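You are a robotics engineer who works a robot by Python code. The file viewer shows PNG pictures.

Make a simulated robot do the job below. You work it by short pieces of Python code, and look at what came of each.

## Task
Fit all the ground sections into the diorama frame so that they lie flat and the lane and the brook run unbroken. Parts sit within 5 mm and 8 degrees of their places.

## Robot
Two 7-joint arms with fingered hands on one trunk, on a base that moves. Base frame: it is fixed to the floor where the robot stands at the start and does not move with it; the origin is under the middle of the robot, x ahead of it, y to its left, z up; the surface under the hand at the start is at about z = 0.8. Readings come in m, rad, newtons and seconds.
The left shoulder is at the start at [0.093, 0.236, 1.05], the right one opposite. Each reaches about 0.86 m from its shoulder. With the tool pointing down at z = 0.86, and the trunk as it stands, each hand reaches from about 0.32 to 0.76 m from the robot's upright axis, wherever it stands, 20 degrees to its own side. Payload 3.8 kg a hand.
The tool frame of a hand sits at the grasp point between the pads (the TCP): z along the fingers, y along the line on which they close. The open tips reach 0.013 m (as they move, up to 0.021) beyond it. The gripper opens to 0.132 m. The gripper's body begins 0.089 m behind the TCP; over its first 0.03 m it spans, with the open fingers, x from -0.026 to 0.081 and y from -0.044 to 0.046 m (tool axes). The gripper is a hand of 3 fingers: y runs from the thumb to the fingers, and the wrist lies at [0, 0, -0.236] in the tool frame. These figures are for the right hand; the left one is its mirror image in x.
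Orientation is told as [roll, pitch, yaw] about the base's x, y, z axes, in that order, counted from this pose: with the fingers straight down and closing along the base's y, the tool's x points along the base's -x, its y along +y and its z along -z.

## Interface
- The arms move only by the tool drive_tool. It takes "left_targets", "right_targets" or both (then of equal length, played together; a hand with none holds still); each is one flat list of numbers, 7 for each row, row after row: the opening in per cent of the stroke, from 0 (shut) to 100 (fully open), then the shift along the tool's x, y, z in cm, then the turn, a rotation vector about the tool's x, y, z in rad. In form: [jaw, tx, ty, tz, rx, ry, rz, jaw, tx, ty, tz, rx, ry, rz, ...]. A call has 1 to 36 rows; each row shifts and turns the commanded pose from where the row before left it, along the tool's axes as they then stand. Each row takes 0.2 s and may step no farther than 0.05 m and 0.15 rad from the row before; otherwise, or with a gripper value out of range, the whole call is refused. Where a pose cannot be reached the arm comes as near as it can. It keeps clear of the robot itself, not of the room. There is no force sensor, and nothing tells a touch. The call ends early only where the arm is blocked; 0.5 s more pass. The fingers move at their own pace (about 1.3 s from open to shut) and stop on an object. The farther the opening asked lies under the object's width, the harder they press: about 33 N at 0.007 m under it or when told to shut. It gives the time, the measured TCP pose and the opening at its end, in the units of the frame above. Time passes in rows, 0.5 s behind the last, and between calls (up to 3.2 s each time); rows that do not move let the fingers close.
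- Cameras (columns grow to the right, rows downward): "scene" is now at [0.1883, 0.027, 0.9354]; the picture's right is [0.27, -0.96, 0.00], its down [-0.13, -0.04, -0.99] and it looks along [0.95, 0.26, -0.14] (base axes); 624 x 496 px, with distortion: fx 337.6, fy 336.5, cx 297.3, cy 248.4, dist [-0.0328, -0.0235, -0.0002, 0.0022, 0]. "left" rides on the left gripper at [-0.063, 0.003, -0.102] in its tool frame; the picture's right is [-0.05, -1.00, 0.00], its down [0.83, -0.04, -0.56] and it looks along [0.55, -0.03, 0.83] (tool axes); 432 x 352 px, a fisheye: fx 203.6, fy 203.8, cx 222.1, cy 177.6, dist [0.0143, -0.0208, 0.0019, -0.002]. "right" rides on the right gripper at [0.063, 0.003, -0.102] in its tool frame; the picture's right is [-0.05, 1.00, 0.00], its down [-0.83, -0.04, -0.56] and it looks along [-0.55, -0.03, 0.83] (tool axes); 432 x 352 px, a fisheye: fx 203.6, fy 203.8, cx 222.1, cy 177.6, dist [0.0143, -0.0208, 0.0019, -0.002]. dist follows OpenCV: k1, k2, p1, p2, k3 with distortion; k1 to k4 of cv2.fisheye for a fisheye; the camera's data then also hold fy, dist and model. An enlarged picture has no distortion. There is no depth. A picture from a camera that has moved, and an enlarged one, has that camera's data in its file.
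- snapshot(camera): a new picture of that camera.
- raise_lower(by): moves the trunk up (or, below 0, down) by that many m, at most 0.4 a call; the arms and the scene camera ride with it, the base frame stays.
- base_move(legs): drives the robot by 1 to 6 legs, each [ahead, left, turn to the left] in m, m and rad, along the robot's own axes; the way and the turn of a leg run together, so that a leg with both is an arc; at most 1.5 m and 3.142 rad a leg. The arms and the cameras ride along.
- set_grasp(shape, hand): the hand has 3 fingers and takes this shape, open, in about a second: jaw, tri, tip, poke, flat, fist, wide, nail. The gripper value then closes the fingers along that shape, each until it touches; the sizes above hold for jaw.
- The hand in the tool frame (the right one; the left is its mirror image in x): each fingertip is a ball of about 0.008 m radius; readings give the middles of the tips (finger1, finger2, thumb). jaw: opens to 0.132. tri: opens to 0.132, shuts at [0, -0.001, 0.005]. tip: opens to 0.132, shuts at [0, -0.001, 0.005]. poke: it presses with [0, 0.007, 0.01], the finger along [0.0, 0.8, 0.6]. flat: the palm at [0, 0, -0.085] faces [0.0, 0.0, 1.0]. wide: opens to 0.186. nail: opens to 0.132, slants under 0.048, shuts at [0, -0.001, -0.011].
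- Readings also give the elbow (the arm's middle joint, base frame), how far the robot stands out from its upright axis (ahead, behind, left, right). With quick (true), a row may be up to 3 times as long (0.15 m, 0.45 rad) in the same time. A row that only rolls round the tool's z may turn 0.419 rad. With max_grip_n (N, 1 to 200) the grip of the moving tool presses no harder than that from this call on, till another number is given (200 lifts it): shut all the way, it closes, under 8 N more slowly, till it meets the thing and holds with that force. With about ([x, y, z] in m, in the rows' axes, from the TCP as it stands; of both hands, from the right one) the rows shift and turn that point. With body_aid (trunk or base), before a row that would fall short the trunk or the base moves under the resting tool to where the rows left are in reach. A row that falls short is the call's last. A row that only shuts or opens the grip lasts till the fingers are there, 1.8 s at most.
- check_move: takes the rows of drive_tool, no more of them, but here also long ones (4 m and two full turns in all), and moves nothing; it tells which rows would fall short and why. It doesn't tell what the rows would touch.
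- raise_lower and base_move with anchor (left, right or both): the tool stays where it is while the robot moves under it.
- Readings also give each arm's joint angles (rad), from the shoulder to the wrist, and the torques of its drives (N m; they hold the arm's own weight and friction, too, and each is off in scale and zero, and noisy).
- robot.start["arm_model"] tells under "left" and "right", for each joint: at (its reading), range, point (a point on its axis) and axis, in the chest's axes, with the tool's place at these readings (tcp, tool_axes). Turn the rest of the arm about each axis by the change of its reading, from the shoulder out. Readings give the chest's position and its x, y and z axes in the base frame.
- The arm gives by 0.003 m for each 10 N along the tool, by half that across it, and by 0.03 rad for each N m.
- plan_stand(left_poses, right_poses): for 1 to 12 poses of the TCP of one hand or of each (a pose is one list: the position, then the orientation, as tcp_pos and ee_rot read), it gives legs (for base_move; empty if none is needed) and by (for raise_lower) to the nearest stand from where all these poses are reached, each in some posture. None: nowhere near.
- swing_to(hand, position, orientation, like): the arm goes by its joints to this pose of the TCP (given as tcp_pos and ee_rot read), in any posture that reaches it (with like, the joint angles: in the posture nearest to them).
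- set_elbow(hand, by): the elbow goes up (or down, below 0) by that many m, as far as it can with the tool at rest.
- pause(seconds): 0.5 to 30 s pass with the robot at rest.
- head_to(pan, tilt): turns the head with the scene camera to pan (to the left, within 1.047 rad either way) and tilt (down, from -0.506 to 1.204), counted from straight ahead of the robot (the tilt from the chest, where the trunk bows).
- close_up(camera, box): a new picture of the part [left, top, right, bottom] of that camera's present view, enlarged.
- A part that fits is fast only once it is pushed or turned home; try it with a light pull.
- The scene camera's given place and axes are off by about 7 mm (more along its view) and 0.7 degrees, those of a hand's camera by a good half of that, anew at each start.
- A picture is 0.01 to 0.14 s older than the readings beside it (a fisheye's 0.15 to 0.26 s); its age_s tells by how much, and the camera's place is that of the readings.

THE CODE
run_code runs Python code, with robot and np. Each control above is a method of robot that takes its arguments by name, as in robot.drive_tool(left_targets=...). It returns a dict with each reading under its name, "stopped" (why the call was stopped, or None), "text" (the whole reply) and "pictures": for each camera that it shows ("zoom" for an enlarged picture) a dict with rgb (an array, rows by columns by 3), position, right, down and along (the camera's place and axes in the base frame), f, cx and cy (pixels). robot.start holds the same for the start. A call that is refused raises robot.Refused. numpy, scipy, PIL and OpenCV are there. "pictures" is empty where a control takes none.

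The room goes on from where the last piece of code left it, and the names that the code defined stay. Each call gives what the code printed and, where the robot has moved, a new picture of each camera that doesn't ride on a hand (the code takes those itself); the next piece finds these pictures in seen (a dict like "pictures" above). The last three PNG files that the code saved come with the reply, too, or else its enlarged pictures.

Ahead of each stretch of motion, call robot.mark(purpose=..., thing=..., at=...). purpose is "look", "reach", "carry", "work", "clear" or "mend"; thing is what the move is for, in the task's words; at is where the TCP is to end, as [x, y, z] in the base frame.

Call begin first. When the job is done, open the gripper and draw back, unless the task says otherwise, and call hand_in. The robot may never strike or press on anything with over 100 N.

Request:
begin()

```text
The code runs in /workdir/runs/start0.
time_s: 0.0
left_tcp_pos: [0.4498, 0.3353, 1.0144]
left_ee_rot: [0.0, -0.001, 0.0]
left_opening: 0.1319
left_shape: jaw
left_fingertips: [[-0.0117, 0.0742, 0.0048], [0.0119, 0.074, 0.0049], [0.0002, -0.0745, 0.0044]]
left_joint angles: [1.777, 1.573, -0.674, 1.85, -1.25, 2.011, -0.742]
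left_joint torques: [9.77, 4.86, 6.12, -1.83, -0.24, -0.15, -0.08]
left_elbow: [0.2469, 0.5087, 1.1175]
right_tcp_pos: [0.4336, -0.0664, 1.0751]
right_ee_rot: [0.001, 0.0, 0.0]
right_opening: 0.1318
right_shape: jaw
right_fingertips: [[0.0121, 0.074, 0.0059], [-0.0118, 0.0739, 0.0046], [-0.0002, -0.0751, 0.0041]]
right_joint angles: [2.304, 0.894, -0.948, 1.696, 1.986, -2.011, -0.098]
right_joint torques: [10.91, 4.04, 3.5, -1.89, 0.07, -0.03, 0.05]
right_elbow: [0.3806, -0.3258, 1.1763]
trunk travel left (down, up): [-0.35, 0.132]
robot x, y, heading: [-0.0029, 0.0014, 0.002]
stands out: [0.537, 0.28, 0.582, 0.397]
chest position: [0.0472, 0.0005, 1.0495]
chest axes: [[0.874, 0.0, -0.4859], [0.0, 1.0, 0.0], [0.4859, 0.0, 0.874]]
head pan, tilt: [0.271, 0.138]
at 0 s; pictures: scene
```

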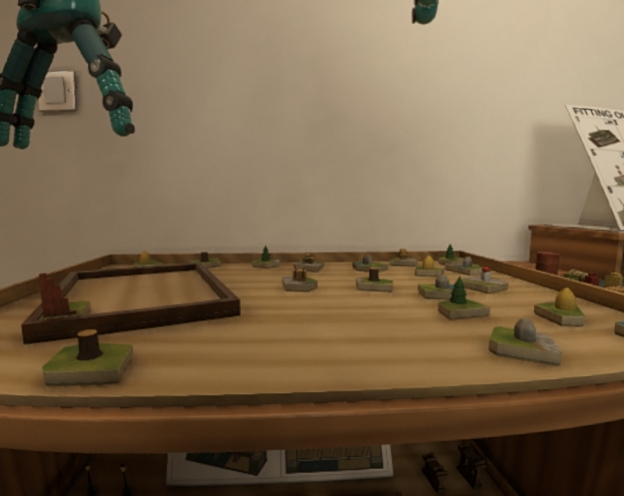

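```python
import numpy as np, cv2, json
from PIL import Image
print(robot.start.keys())
print(robot.start['arm_model'])
def save(p,name,scale=1):
    im=Image.fromarray(p['rgb'])
    if scale!=1: im=im.resize((int(im.width*scale),int(im.height*scale)),Image.LANCZOS)
    im.save(name)
L=robot.snapshot(camera='left'); R=robot.snapshot(camera='right'); S=robot.snapshot(camera='scene')
print(L['text'])
for k,v in L['pictures']['left'].items():
    if k!='rgb': print(k,v)
save(L['pictures']['left'],'L0.png',2); save(R['pictures']['right'],'R0.png',2); save(S['pictures']['scene'],'S0.png',2)
```

```text
dict_keys(['stopped', 'text', 'time_s', 'left_tcp_pos', 'left_ee_rot', 'left_opening', 'left_shape', 'left_fingertips', 'left_joint angles', 'left_joint torques', 'left_elbow', 'right_tcp_pos', 'right_ee_rot', 'right_opening', 'right_shape', 'right_fingertips', 'right_joint angles', 'right_joint torques', 'right_elbow', 'trunk travel left (down, up)', 'robot x, y, heading', 'stands out', 'chest position', 'chest axes', 'head pan, tilt', 'pictures', 'arm_model'])
{'left': {'at': [1.77675, 1.57219, -0.67335, 1.84918, -1.25, 2.00992, -0.74159], 'range': [[-1.15192, 2.96706], [-0.40143, 2.56563], [-2.56563, 2.56563], [0.03491, 2.51327], [-2.86234, 2.86234], [-2.00713, 2.00713], [-3.00197, 3.00197]], 'point': [[0.02, 0.1739, 0.0], [0.04, 0.2356, 0.0235], [0.0678, 0.3222, 0.0563], [0.1453, 0.5114, 0.1565], [0.1882, 0.4698, 0.2364], [0.2546, 0.3349, 0.3718], [0.2813, 0.3348, 0.3237]], 'axis': [[0.0, -0.9553, -0.2955], [-0.2045, -0.2893, 0.9352], [-0.2879, -0.8953, -0.3399], [0.8589, -0.0844, -0.5052], [-0.3282, 0.6666, -0.6693], [0.644, 0.6762, 0.3577], [-0.486, 0.0005, 0.874]], 'slides': [False, False, False, False, False, False, False], 'tcp': [0.3695, 0.3348, 0.1653], 'tool_axes':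 [[-0.874, -0.0009, -0.486], [-0.0006, 1.0, -0.0009], [0.486, -0.0005, -0.874]]}, 'right': {'at': [2.30383, 0.89448, -0.94789, 1.69663, 1.98531, -2.00992, -0.09809], 'range': [[-1.15192, 2.96706], [-0.40143, 2.56563], [-2.56563, 2.56563], [0.03491, 2.51327], [-2.86234, 2.86234], [-2.00713, 2.00713], [-3.00197, 3.00197]], 'point': [[0.02, -0.1739, 0.0], [0.0352, -0.2329, 0.0325], [0.0947, -0.2688, 0.0997], [0.2321, -0.3271, 0.2716], [0.2377, -0.249, 0.3334], [0.2116, -0.0667, 0.4173], [0.2383, -0.0667, 0.3692]], 'axis': [[0.0, -0.9553, 0.2955], [0.6691, -0.2196, -0.71], [0.6157, -0.3712, 0.695], [-0.7862, -0.3479, 0.5107], [-0.1292, 0.9007, 0.4148], [0.8698, -0.098, 0.4836], [0.4859, 0.0001, -0.874]], 'slides': [False, False, False, False, False, False, False], 'tcp': [0.3264, -0.0667, 0.2107], 'tool_axes': [[-0.874, 0.0, -0.4859], [-0.0001, 1.0, 0.0], [0.4859, 0.0001, -0.874]]}}
taken
position [0.5119 0.3382 1.1155]
right [ 0.0526 -0.9986 -0.0011]
down [-0.8302 -0.0444  0.5556]
along [-0.5549 -0.0283 -0.8314]
f 203.6
cx 222.1
cy 177.6
fy 203.8
dist [ 0.0143 -0.0208  0.0019 -0.002 ]
model fisheye
age_s 0.229
at 0 s; pictures: L0.png, R0.png, S0.png
```

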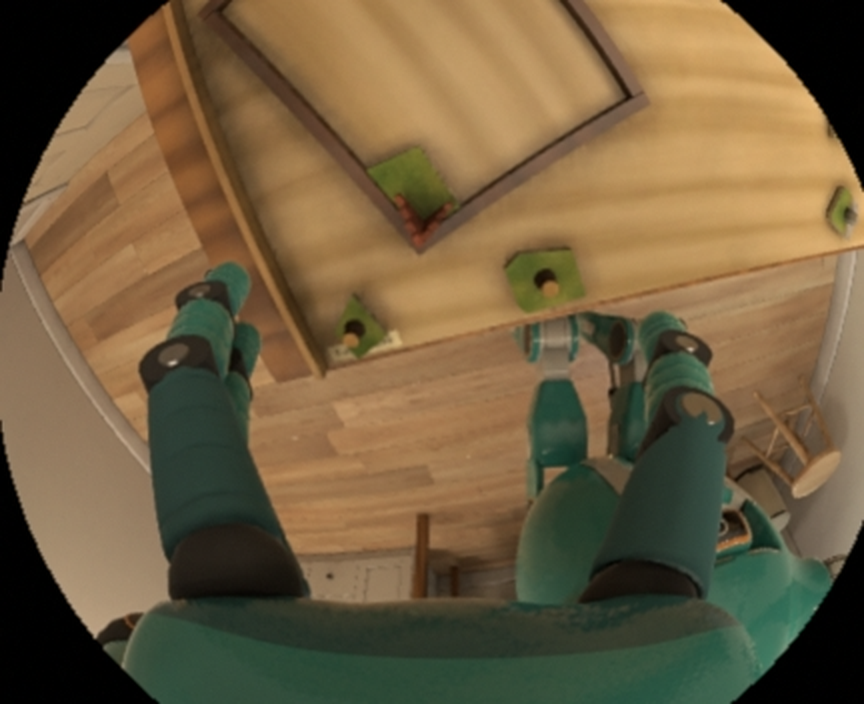

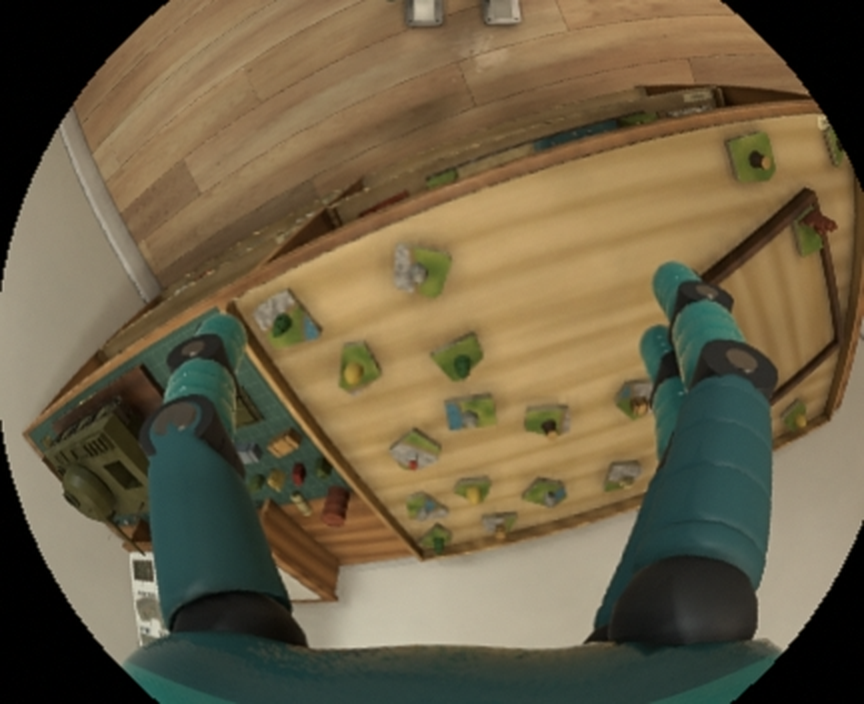

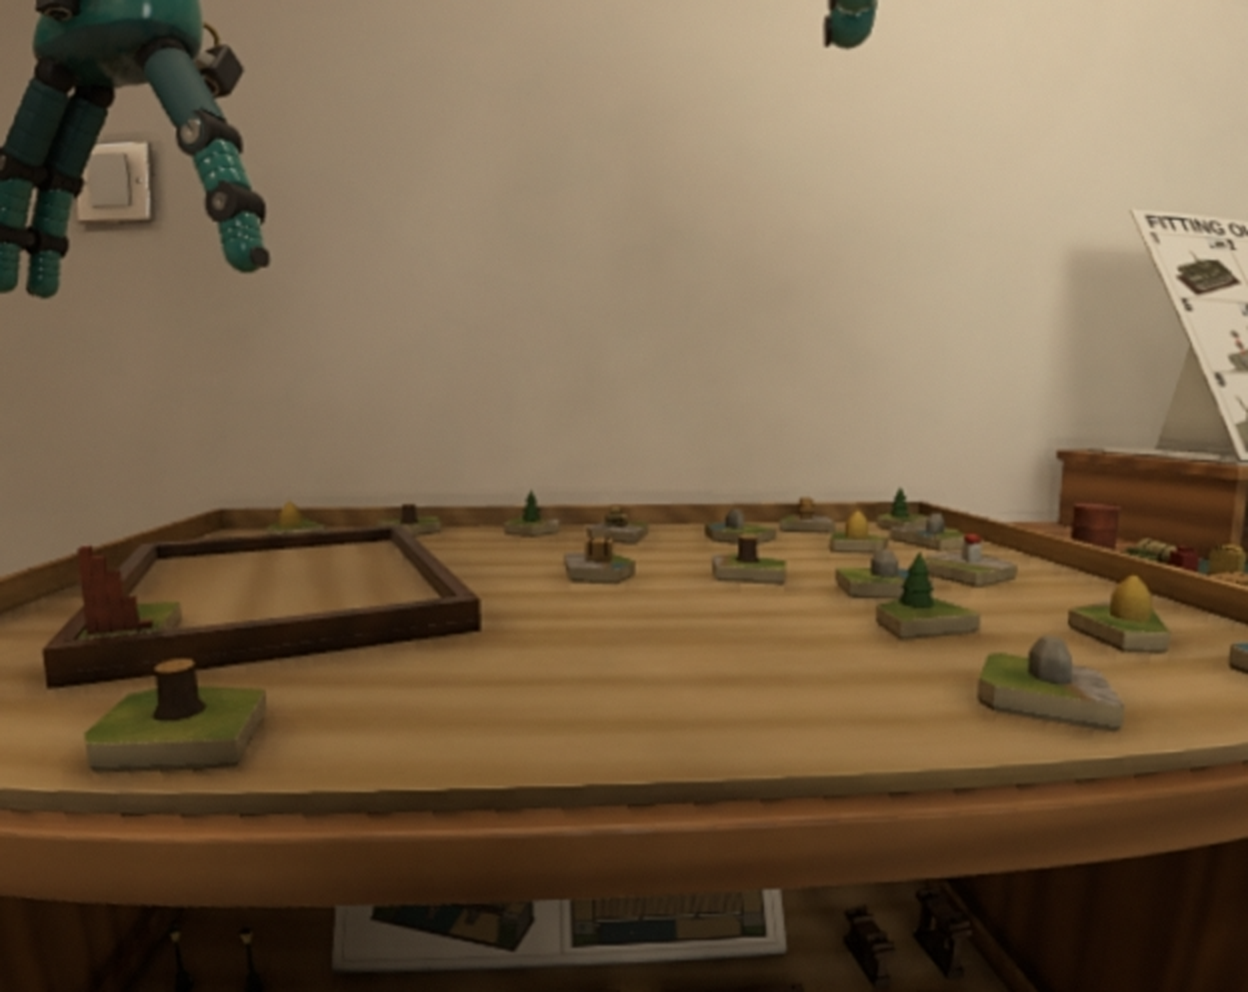

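```python
z=robot.close_up(camera='left',box=[90,0,340,190])
print(z['text']); 
for k,v in z['pictures']['zoom'].items():
    print(k, v.shape if k=='rgb' else v)
save(z['pictures']['zoom'],'a.png')
z2=robot.close_up(camera='right',box=[110,110,350,290])
for k,v in z2['pictures']['zoom'].items():
    print(k, v.shape if k=='rgb' else v)
save(z2['pictures']['zoom'],'b.png')
z3=robot.close_up(camera='scene',box=[0,230,260,400])
for k,v in z3['pictures']['zoom'].items():
    print(k, v.shape if k=='rgb' else v)
save(z3['pictures']['zoom'],'c.png')
```

```text
0.98 times; it has an f, cx and cy of its own
position [0.5119 0.3382 1.1155]
right [ 0.0526 -0.9986 -0.0011]
down [-0.8302 -0.0444  0.5556]
along [-0.5549 -0.0283 -0.8314]
f 199.9
cx 235.7
cy 367.1
age_s 0.229
rgb (432, 432, 3)
position [ 0.3719 -0.0634  1.1778]
right [5.270e-02 9.987e-01 6.000e-04]
down [ 0.83   -0.0441  0.5561]
along [ 0.5554 -0.0288 -0.8311]
f 282.8
cx 196.8
cy 169.2
age_s 0.242
rgb (432, 432, 3)
position [0.1883 0.027  0.9354]
right [ 0.2674 -0.9636  0.    ]
down [-0.1318 -0.0366 -0.9906]
along [ 0.9545  0.2649 -0.1368]
f 741.5
cx 706.0
cy 89.4
age_s 0.038
rgb (497, 624, 3)
at 0 s; pictures: a.png, b.png, c.png
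```

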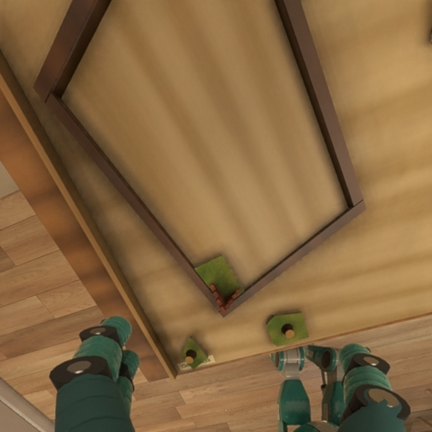

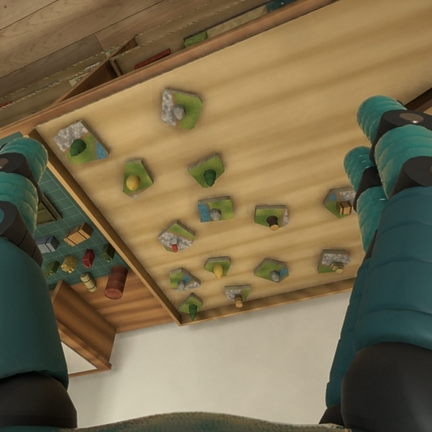

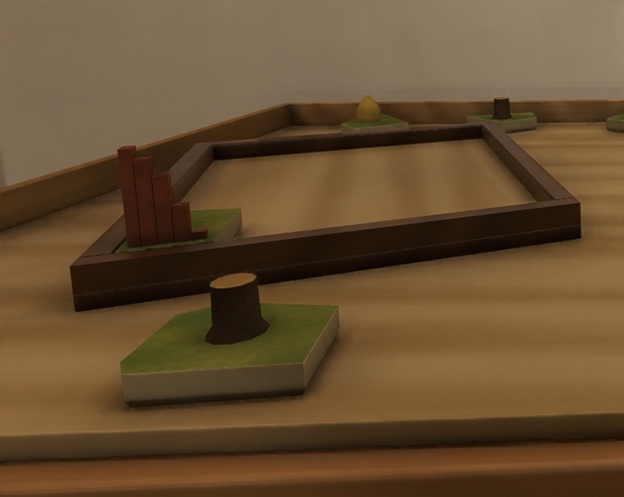

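```python
lib = r'''
import numpy as np, cv2, pickle
from PIL import Image
from scipy.spatial.transform import Rotation as Rot
def camR(p):
    R=np.array([p['right'],p['down'],p['along']],float)
    u,s,vt=np.linalg.svd(R); return u@vt
def proj(p,P):
    P=np.asarray(P,float); sh=P.shape[:-1]
    Q=(P.reshape(-1,3)-np.array(p['position']))@camR(p).T
    f=p['f']; fy=p.get('fy',f); d=p.get('dist',None)
    if d is not None and p.get('model')=='fisheye':
        r=np.hypot(Q[:,0],Q[:,1]); th=np.arctan2(r,Q[:,2])
        td=th*(1+d[0]*th**2+d[1]*th**4+d[2]*th**6+d[3]*th**8)
        s=td/np.maximum(r,1e-12); x=Q[:,0]*s; y=Q[:,1]*s
        bad=th>1.45
    else:
        z=np.where(Q[:,2]>1e-6,Q[:,2],1e-6); x=Q[:,0]/z; y=Q[:,1]/z; bad=Q[:,2]<=1e-6
        if d is not None:
            r2=x*x+y*y; k=1+d[0]*r2+d[1]*r2**2+d[4]*r2**3
            bad=bad|(r2>2.2)
            x,y=x*k+2*d[2]*x*y+d[3]*(r2+2*x*x), y*k+d[2]*(r2+2*y*y)+2*d[3]*x*y
    uv=np.stack([f*x+p['cx'],fy*y+p['cy']],-1); uv[bad]=-1e4
    return uv.reshape(sh+(2,))
def ray(p,uv):
    uv=np.asarray(uv,float); sh=uv.shape[:-1]; uv=uv.reshape(-1,2)
    f=p['f']; fy=p.get('fy',f); d=p.get('dist',None)
    x=(uv[:,0]-p['cx'])/f; y=(uv[:,1]-p['cy'])/fy
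    if d is not None and p.get('model')=='fisheye':
        td=np.hypot(x,y); th=td.copy()
        for _ in range(20): th=td/(1+d[0]*th**2+d[1]*th**4+d[2]*th**6+d[3]*th**8)
        s=np.sin(th)/np.maximum(td,1e-12); D=np.stack([x*s,y*s,np.cos(th)],-1)
    else:
        if d is not None:
            q=cv2.undistortPoints(np.stack([x,y],-1)[:,None],np.eye(3),np.array(d,float))[:,0]; x,y=q[:,0],q[:,1]
        D=np.stack([x,y,np.ones_like(x)],-1); D/=np.linalg.norm(D,axis=1,keepdims=True)
    return (D@camR(p)).reshape(sh+(3,))
def hit(p,uv,z):
    D=ray(p,uv); o=np.array(p['position']); t=(z-o[2])/D[...,2]
    return o+D*t[...,None]
def tri(obs):
    A=np.zeros((3,3)); b=np.zeros(3)
    for p,uv in obs:
        d=ray(p,uv); M=np.eye(3)-np.outer(d,d); A+=M; b+=M@np.array(p['position'])
    X=np.linalg.solve(A,b)
    return X,[float(np.linalg.norm(np.cross(X-np.array(p['position']),ray(p,uv)))) for p,uv in obs]
def grid(x0,x1,y0,y1,res,z):
    # picture: up = +x, left = +y
    xs=x1-(np.arange(int(round((x1-x0)/res)))+.5)*res; ys=y1-(np.arange(int(round((y1-y0)/res)))+.5)*res
    X,Y=np.meshgrid(xs,ys,indexing='ij'); return np.stack([X,Y,np.full_like(X,z)],-1)
def ortho(p,G):
    uv=proj(p,G).astype(np.float32); h,w=p['rgb'].shape[:2]
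    m=(uv[...,0]>=0)&(uv[...,0]<=w-1)&(uv[...,1]>=0)&(uv[...,1]<=h-1)
    im=cv2.remap(np.ascontiguousarray(p['rgb']),uv[...,0],uv[...,1],cv2.INTER_CUBIC)
    im[~m]=0
    return im,m,uv
def mosaic(ps,G):
    acc=np.zeros(G.shape[:2]+(3,)); W=np.zeros(G.shape[:2])
    for p in ps:
        im,m,uv=ortho(p,G); h,w=p['rgb'].shape[:2]
        wt=np.clip(np.minimum(np.minimum(uv[...,0],w-1-uv[...,0]),np.minimum(uv[...,1],h-1-uv[...,1])),0,40)*m*(p['f']/200)**4
        acc+=im*wt[...,None]; W+=wt
    return (acc/np.maximum(W,1e-9)[...,None]).astype(np.uint8)
def gain(im,g=1.4):
    return np.clip(im.astype(float)*g,0,255).astype(np.uint8)
def drawgrid(im,x0,x1,y0,y1,res,step=0.05):
    im=im.copy()
    for x in np.arange(np.ceil(x0/step)*step,x1,step):
        r=int(round((x1-x)/res)); cv2.line(im,(0,r),(12,r),(255,255,255),1); cv2.putText(im,'%.2f'%x,(14,r+4),0,0.4,(255,255,255),1)
    for y in np.arange(np.ceil(y0/step)*step,y1,step):
        c=int(round((y1-y)/res)); cv2.line(im,(c,0),(c,12),(255,255,255),1); cv2.putText(im,'%.2f'%y,(c-15,24),0,0.4,(255,255,255),1)
    return im
def sv(im,name): Image.fromarray(im).save(name)
'''
open('lib.py','w').write(lib); exec(lib)
def zoom(cam,box):
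    return robot.close_up(camera=cam,box=[float(b) for b in box])['pictures']['zoom']
def tiles(cam,base,G,size=72,ov=0.8):
    uv=proj(base,G[::4,::4]).reshape(-1,2); h,w=base['rgb'].shape[:2]
    uv=uv[(uv[:,0]>0)&(uv[:,0]<w)&(uv[:,1]>0)&(uv[:,1]<h)]
    out=[]; st=size*ov
    for u in np.arange(0,w,st):
        for v in np.arange(0,h,st):
            u0=min(u,w-size); v0=min(v,h-size)
            m=(uv[:,0]>u0+4)&(uv[:,0]<u0+size-4)&(uv[:,1]>v0+4)&(uv[:,1]<v0+size-4)
            if m.sum()>3:
                try: out.append(zoom(cam,[u0,v0,u0+size,v0+size]))
                except robot.Refused as e: print('ref',u0,v0,e)
    return out
import time
L0=L['pictures']['left']; R0=R['pictures']['right']; S0=S['pictures']['scene']
B=(0.25,1.05,-0.35,0.65); G=grid(*B,0.001,0.812)
t=time.time()
TR0=tiles('right',R0,G); print(len(TR0),time.time()-t)
TL0=tiles('left',L0,G); print(len(TL0),time.time()-t)
sv(drawgrid(gain(mosaic(TR0,G)),*B,0.001),'a.png'); sv(drawgrid(gain(mosaic(TL0,G)),*B,0.001),'b.png')
```

```text
34 30.126643180847168
31 56.70340085029602
at 0 s; pictures: a.png, b.png
```

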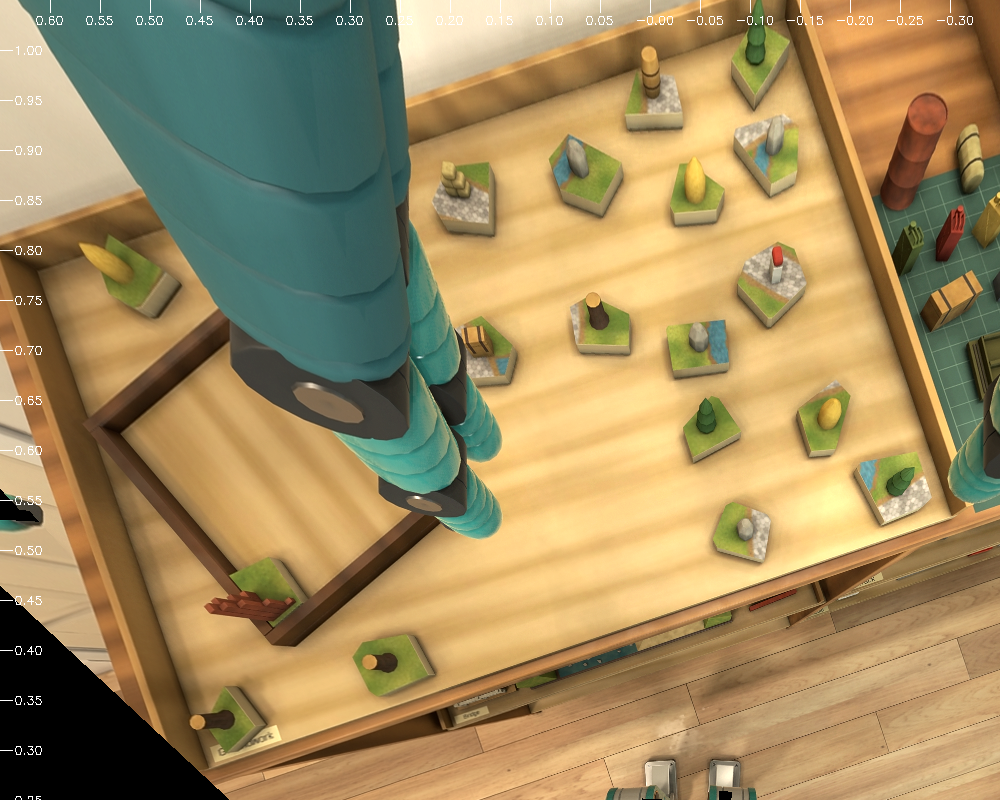

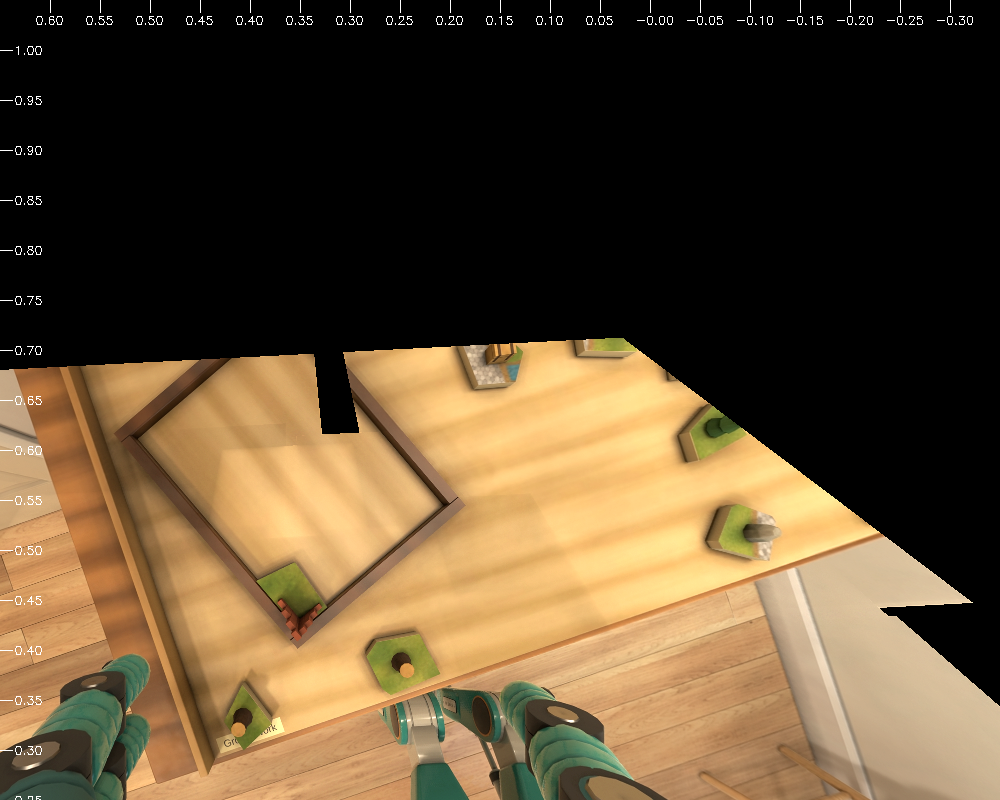

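```python
pickle.dump(dict(L0=L0,R0=R0,S0=S0,TR0=TR0,TL0=TL0),open('v0.pkl','wb'))
a=zoom('left',[230,130,350,250]); save(a,'a.png',2)
b=zoom('right',[170,0,400,130]); save(b,'b.png',2)
for uv in [(213,12),(251,12)]: print('foot',hit(R0,uv,0.0),hit(R0,uv,0.05))
for uv in [(262,168),(275,160)]: print('legL',[hit(L0,uv,z).round(3) for z in (0,0.2,0.4)])
def P(x,y,z,yaw): return [x,y,z,0,0,yaw]
for name,lp,rp in [('far right',None,[P(0.98,-0.11,0.83,0)]),('frame+far',None,[P(0.98,-0.11,0.83,0),P(0.58,0.35,0.83,0),P(0.56,-0.24,0.83,0)]),
   ('both',[P(0.77,0.5,0.83,0),P(0.33,0.41,0.83,0),P(0.385,0.25,0.83,0)],[P(0.98,-0.11,0.83,0),P(0.58,0.35,0.83,0),P(0.56,-0.24,0.83,0)])]:
    kw={}
    if lp: kw['left_poses']=lp
    if rp: kw['right_poses']=rp
    try:
        r=robot.plan_stand(**kw); print(name,r['text'])
    except robot.Refused as e: print(name,e)
```

```text
foot [ 0.10278635 -0.09680143  0.        ] [ 0.11421077 -0.09538348  0.05      ]
foot [0.10780036 0.10545575 0.        ] [0.11901192 0.09828748 0.05      ]
legL [array([-0.144,  0.046,  0.   ]), array([-0.027,  0.099,  0.2  ]), array([0.091, 0.151, 0.4  ])]
legL [array([-0.08 , -0.029,  0.   ]), array([0.026, 0.037, 0.2  ]), array([0.132, 0.102, 0.4  ])]
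far right legs: [[0.15, -0.15, 0.0], [0.0, 0.0, 1.047]]
by: 0.0
frame+far legs: None
by: None
both legs: None
by: None
at 0 s; pictures: scene, a.png, b.png
```

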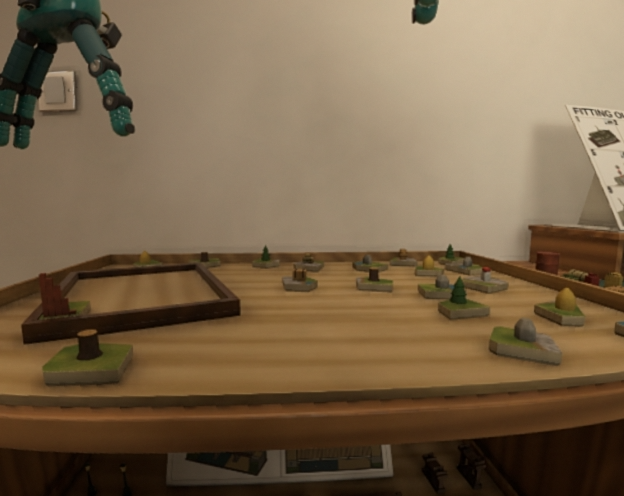

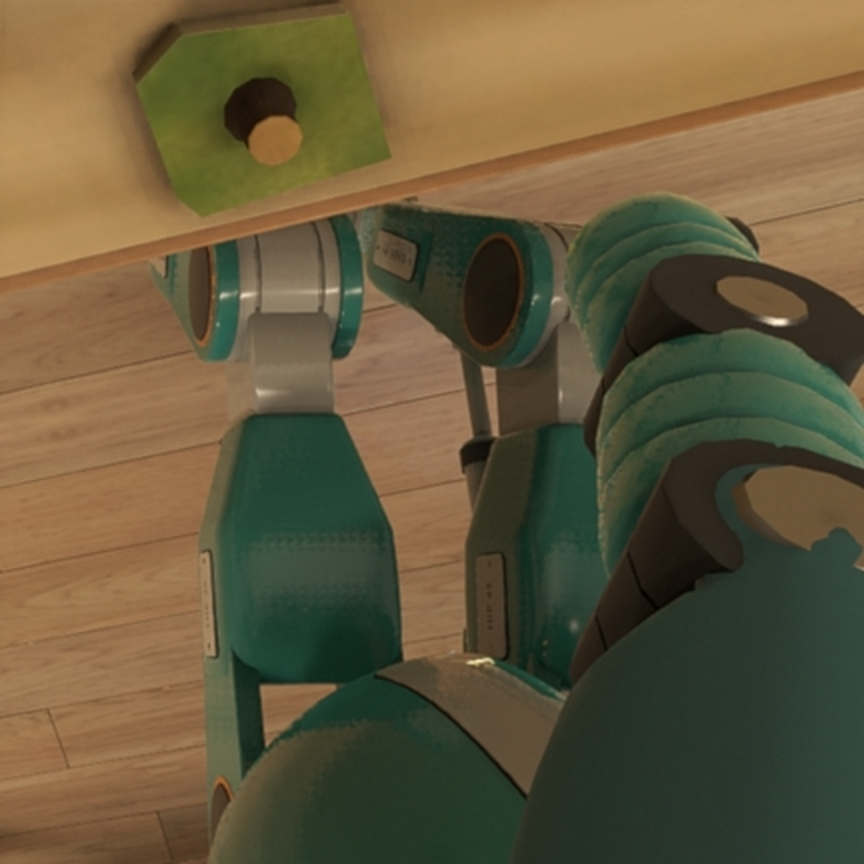

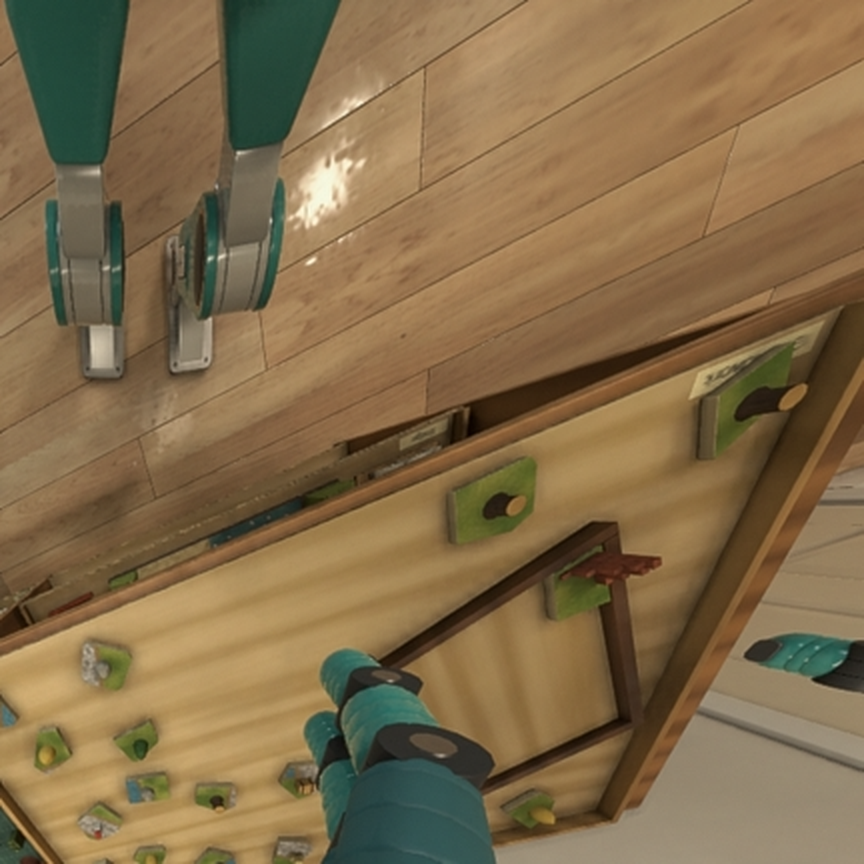

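```python
def zoom_at(cam,base,X,rad,minbox=None):
    X=np.array(X,float); uv=proj(base,X); d=np.linalg.norm(X-np.array(base['position']))
    h,w=base['rgb'].shape[:2]
    s=max(2*rad/d*base['f'], (w/6 if minbox is None else minbox))
    u0=np.clip(uv[0]-s/2,0,w-s); v0=np.clip(uv[1]-s*0.4,0,h-s*0.8)
    return zoom(cam,[u0,v0,u0+s,v0+s*0.8])
pc={1:(0.385,0.25),2:(0.33,0.41),3:(0.77,0.5),4:(0.83,0.37),5:(0.84,0.26),6:(0.85,0.185),7:(0.69,0.16),8:(0.872,0.065),9:(0.95,-0.003),10:(0.985,-0.11),11:(0.895,-0.118),12:(0.853,-0.047),13:(0.767,-0.122),14:(0.723,0.048),15:(0.70,-0.048),16:(0.62,-0.06),17:(0.63,-0.172),18:(0.518,-0.092),19:(0.562,-0.242),0:(0.45,0.36)}
ZS={};ZR={};ZL={}
for k,(x,y) in pc.items():
    if k not in (2,19): ZS[k]=zoom_at('scene',S0,(x,y,0.815),0.05)
    if k not in (4,5): ZR[k]=zoom_at('right',R0,(x,y,0.815),0.05)
    if k in (0,1,2,18): ZL[k]=zoom_at('left',L0,(x,y,0.815),0.05)
def sheet(D,cols,wh):
    ims=[]
    for k,p in D.items():
        im=gain(cv2.resize(p['rgb'] if isinstance(p,dict) else p,wh,interpolation=cv2.INTER_AREA),1.35); cv2.putText(im,str(k),(5,20),0,0.7,(255,255,255),2); ims.append(im)
    while len(ims)%cols: ims.append(np.zeros_like(ims[0]))
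    return np.vstack([np.hstack(ims[i:i+cols]) for i in range(0,len(ims),cols)])
sv(sheet(ZS,5,(390,310)),'a.png'); sv(sheet(ZR,5,(390,390)),'b.png'); sv(sheet(ZL,2,(432,432)),'c.png')
print(ZR[1]['rgb'].shape,ZR[1]['f'],ZS[1]['rgb'].shape,ZS[10]['f'])
```

```text
(432, 432, 3) 249.0 (497, 624, 3) 1972.8
at 0 s; pictures: a.png, b.png, c.png
```

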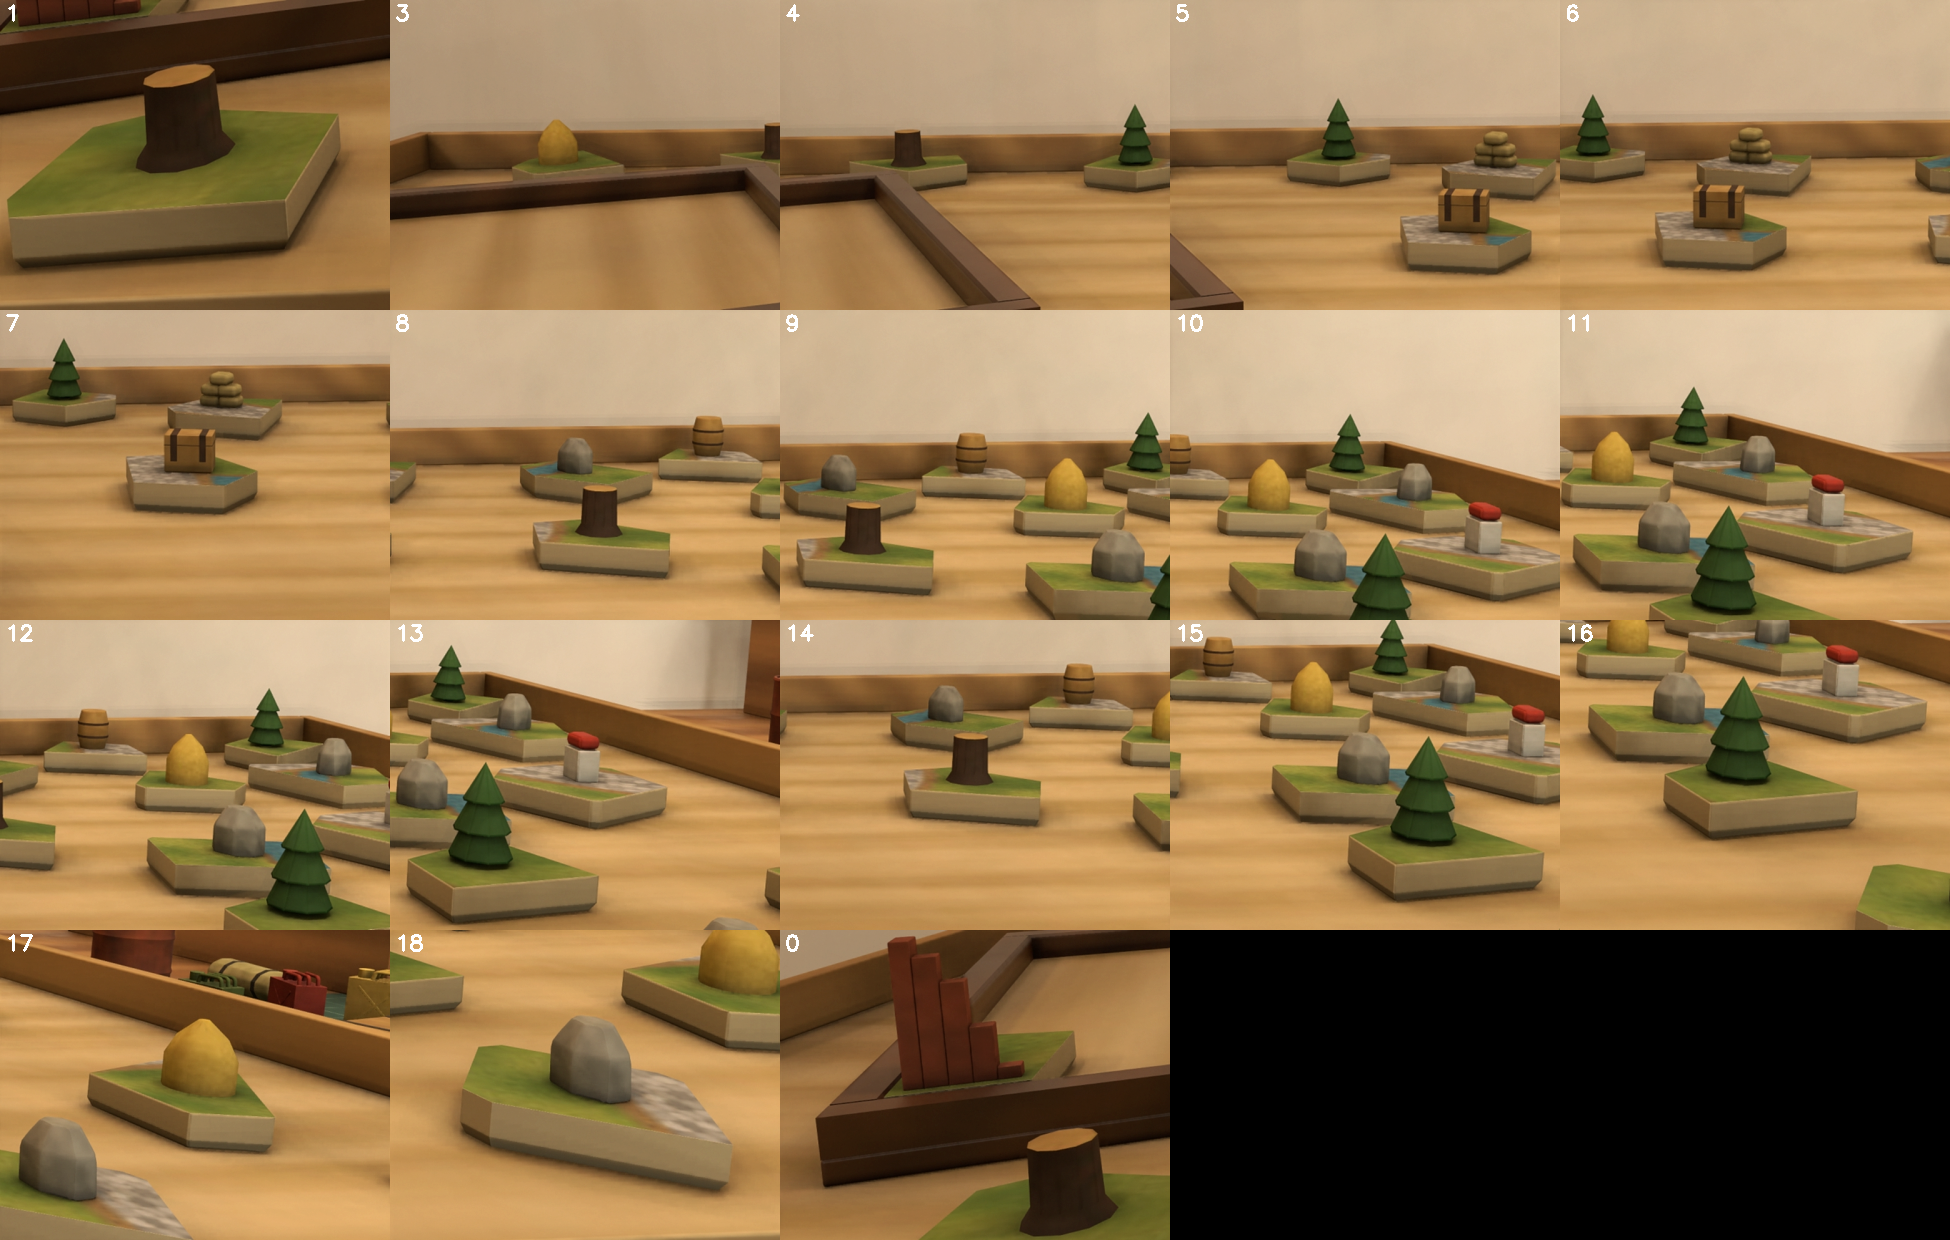

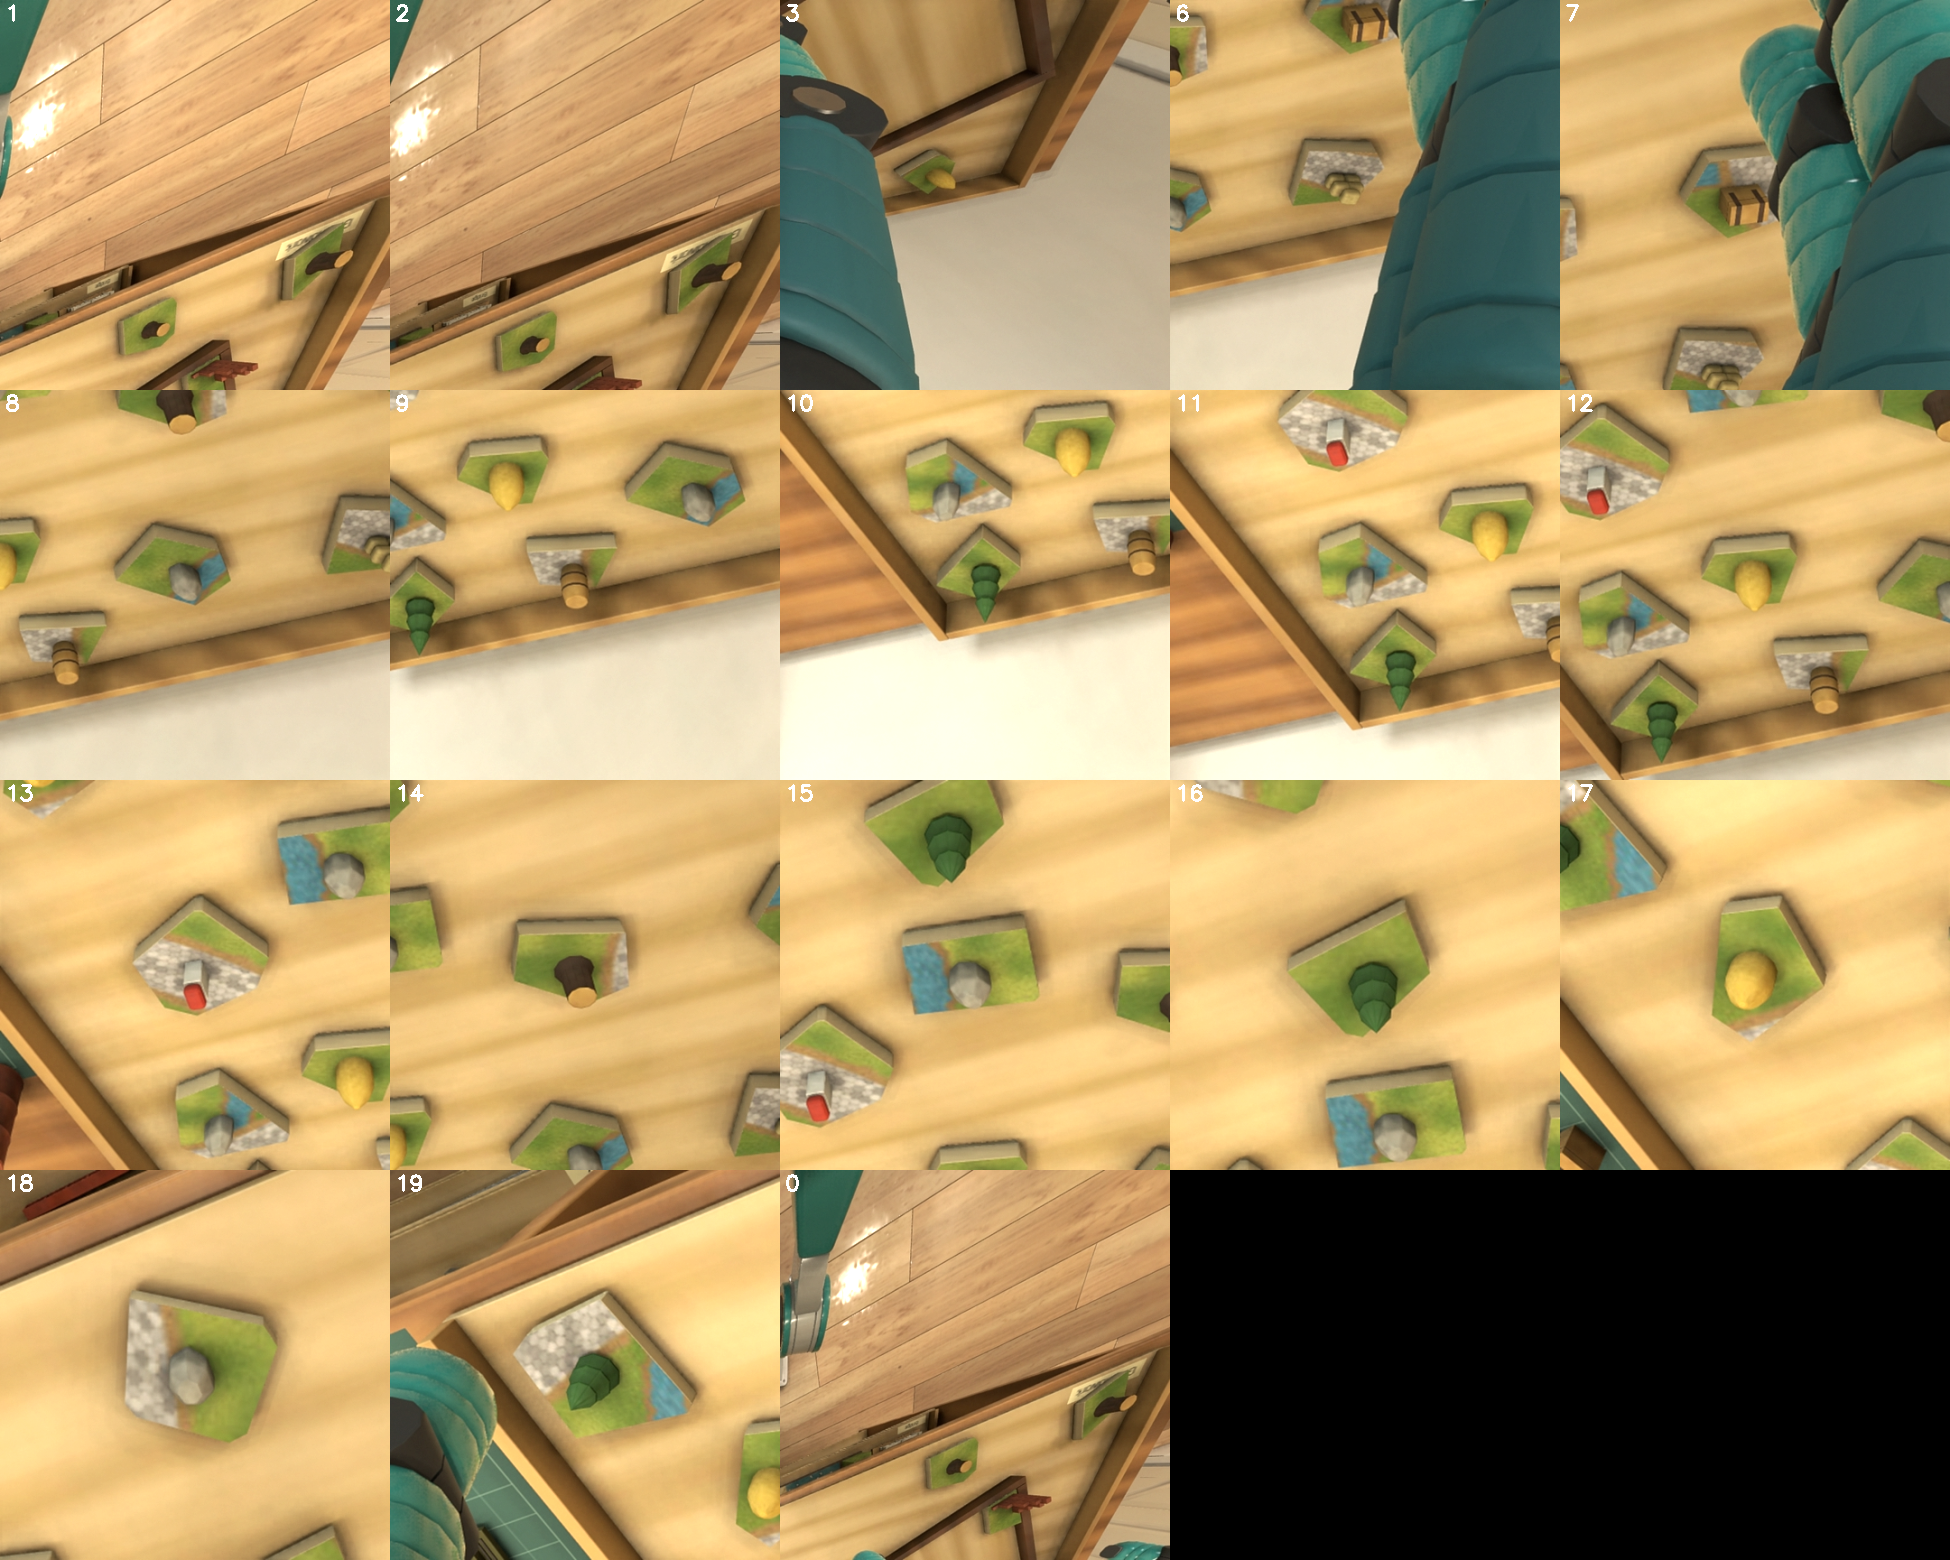

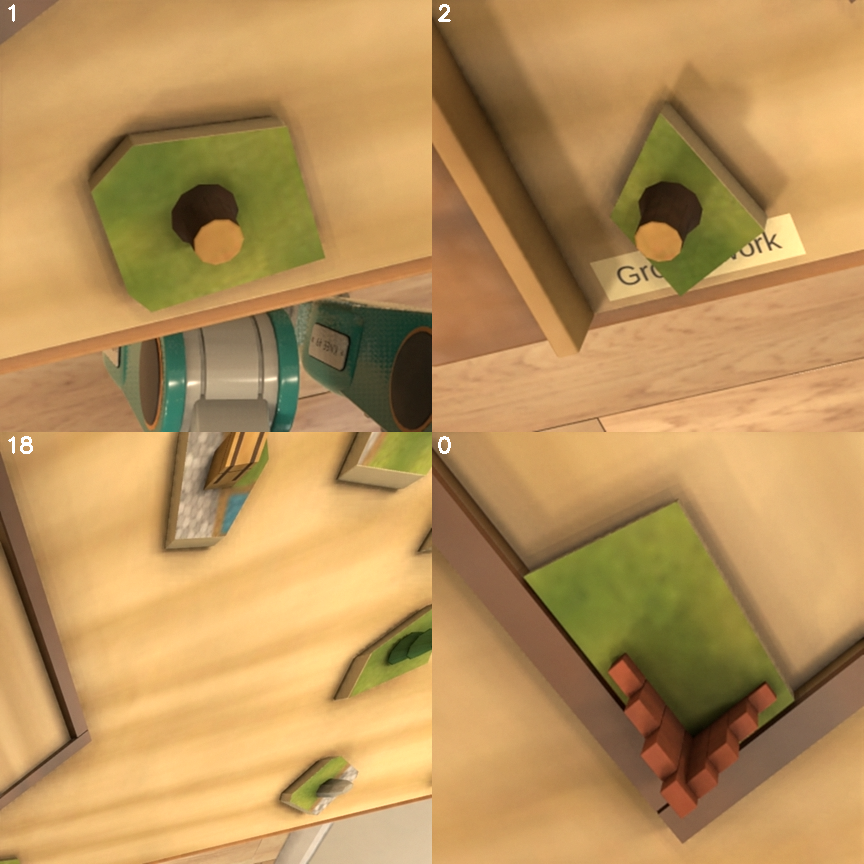

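```python
def box_for(base,pts,minpx=12):
    uv=proj(base,np.array(pts,float).reshape(-1,3)); h,w=base['rgb'].shape[:2]
    lo=uv.min(0); hi=uv.max(0); c=(lo+hi)/2; s=np.maximum((hi-lo)/2,minpx/2)
    return [max(0,c[0]-s[0]),max(0,c[1]-s[1]),min(w,c[0]+s[0]),min(h,c[1]+s[1])]
def zoom_at(cam,base,X,rad,up=0.0):
    X=np.array(X,float); a=np.linspace(0,2*np.pi,16,endpoint=False)
    pts=[X+[rad*np.cos(t),rad*np.sin(t),dz] for t in a for dz in (0,-0.012)]+[X+[0,0,up]]
    return zoom(cam,box_for(base,pts))
pc[4]=(0.81,0.385); pc[5]=(0.85,0.275)
for k,(x,y) in pc.items():
    if k not in (4,5): ZR[k]=zoom_at('right',R0,(x,y,0.812),0.045,0.03)
    if k in (0,1,2,18,7): 
        try: ZL[k]=zoom_at('left',L0,(x,y,0.812),0.045,0.03)
        except robot.Refused as e: print(k,e)
print({k:p['f'] for k,p in ZR.items()})
sv(sheet(ZR,5,(390,390)),'b.png')
sv(np.hstack([gain(cv2.resize(ZL[1]['rgb'],None,fx=2,fy=2)),gain(cv2.resize(ZR[1]['rgb'],None,fx=2,fy=2))]),'a.png')
sv(gain(cv2.resize(ZS[1]['rgb'],None,fx=2,fy=2)),'c.png')
```

```text
{1: 897.7, 2: 299.7, 3: 1611.5, 6: 1611.5, 7: 1611.5, 8: 1611.5, 9: 1611.5, 10: 1611.5, 11: 1611.5, 12: 1611.5, 13: 1611.5, 14: 1611.5, 15: 1611.5, 16: 1611.5, 17: 1611.5, 18: 1611.5, 19: 1611.5, 0: 1002.7}
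at 0 s; pictures: b.png, a.png, c.png
```

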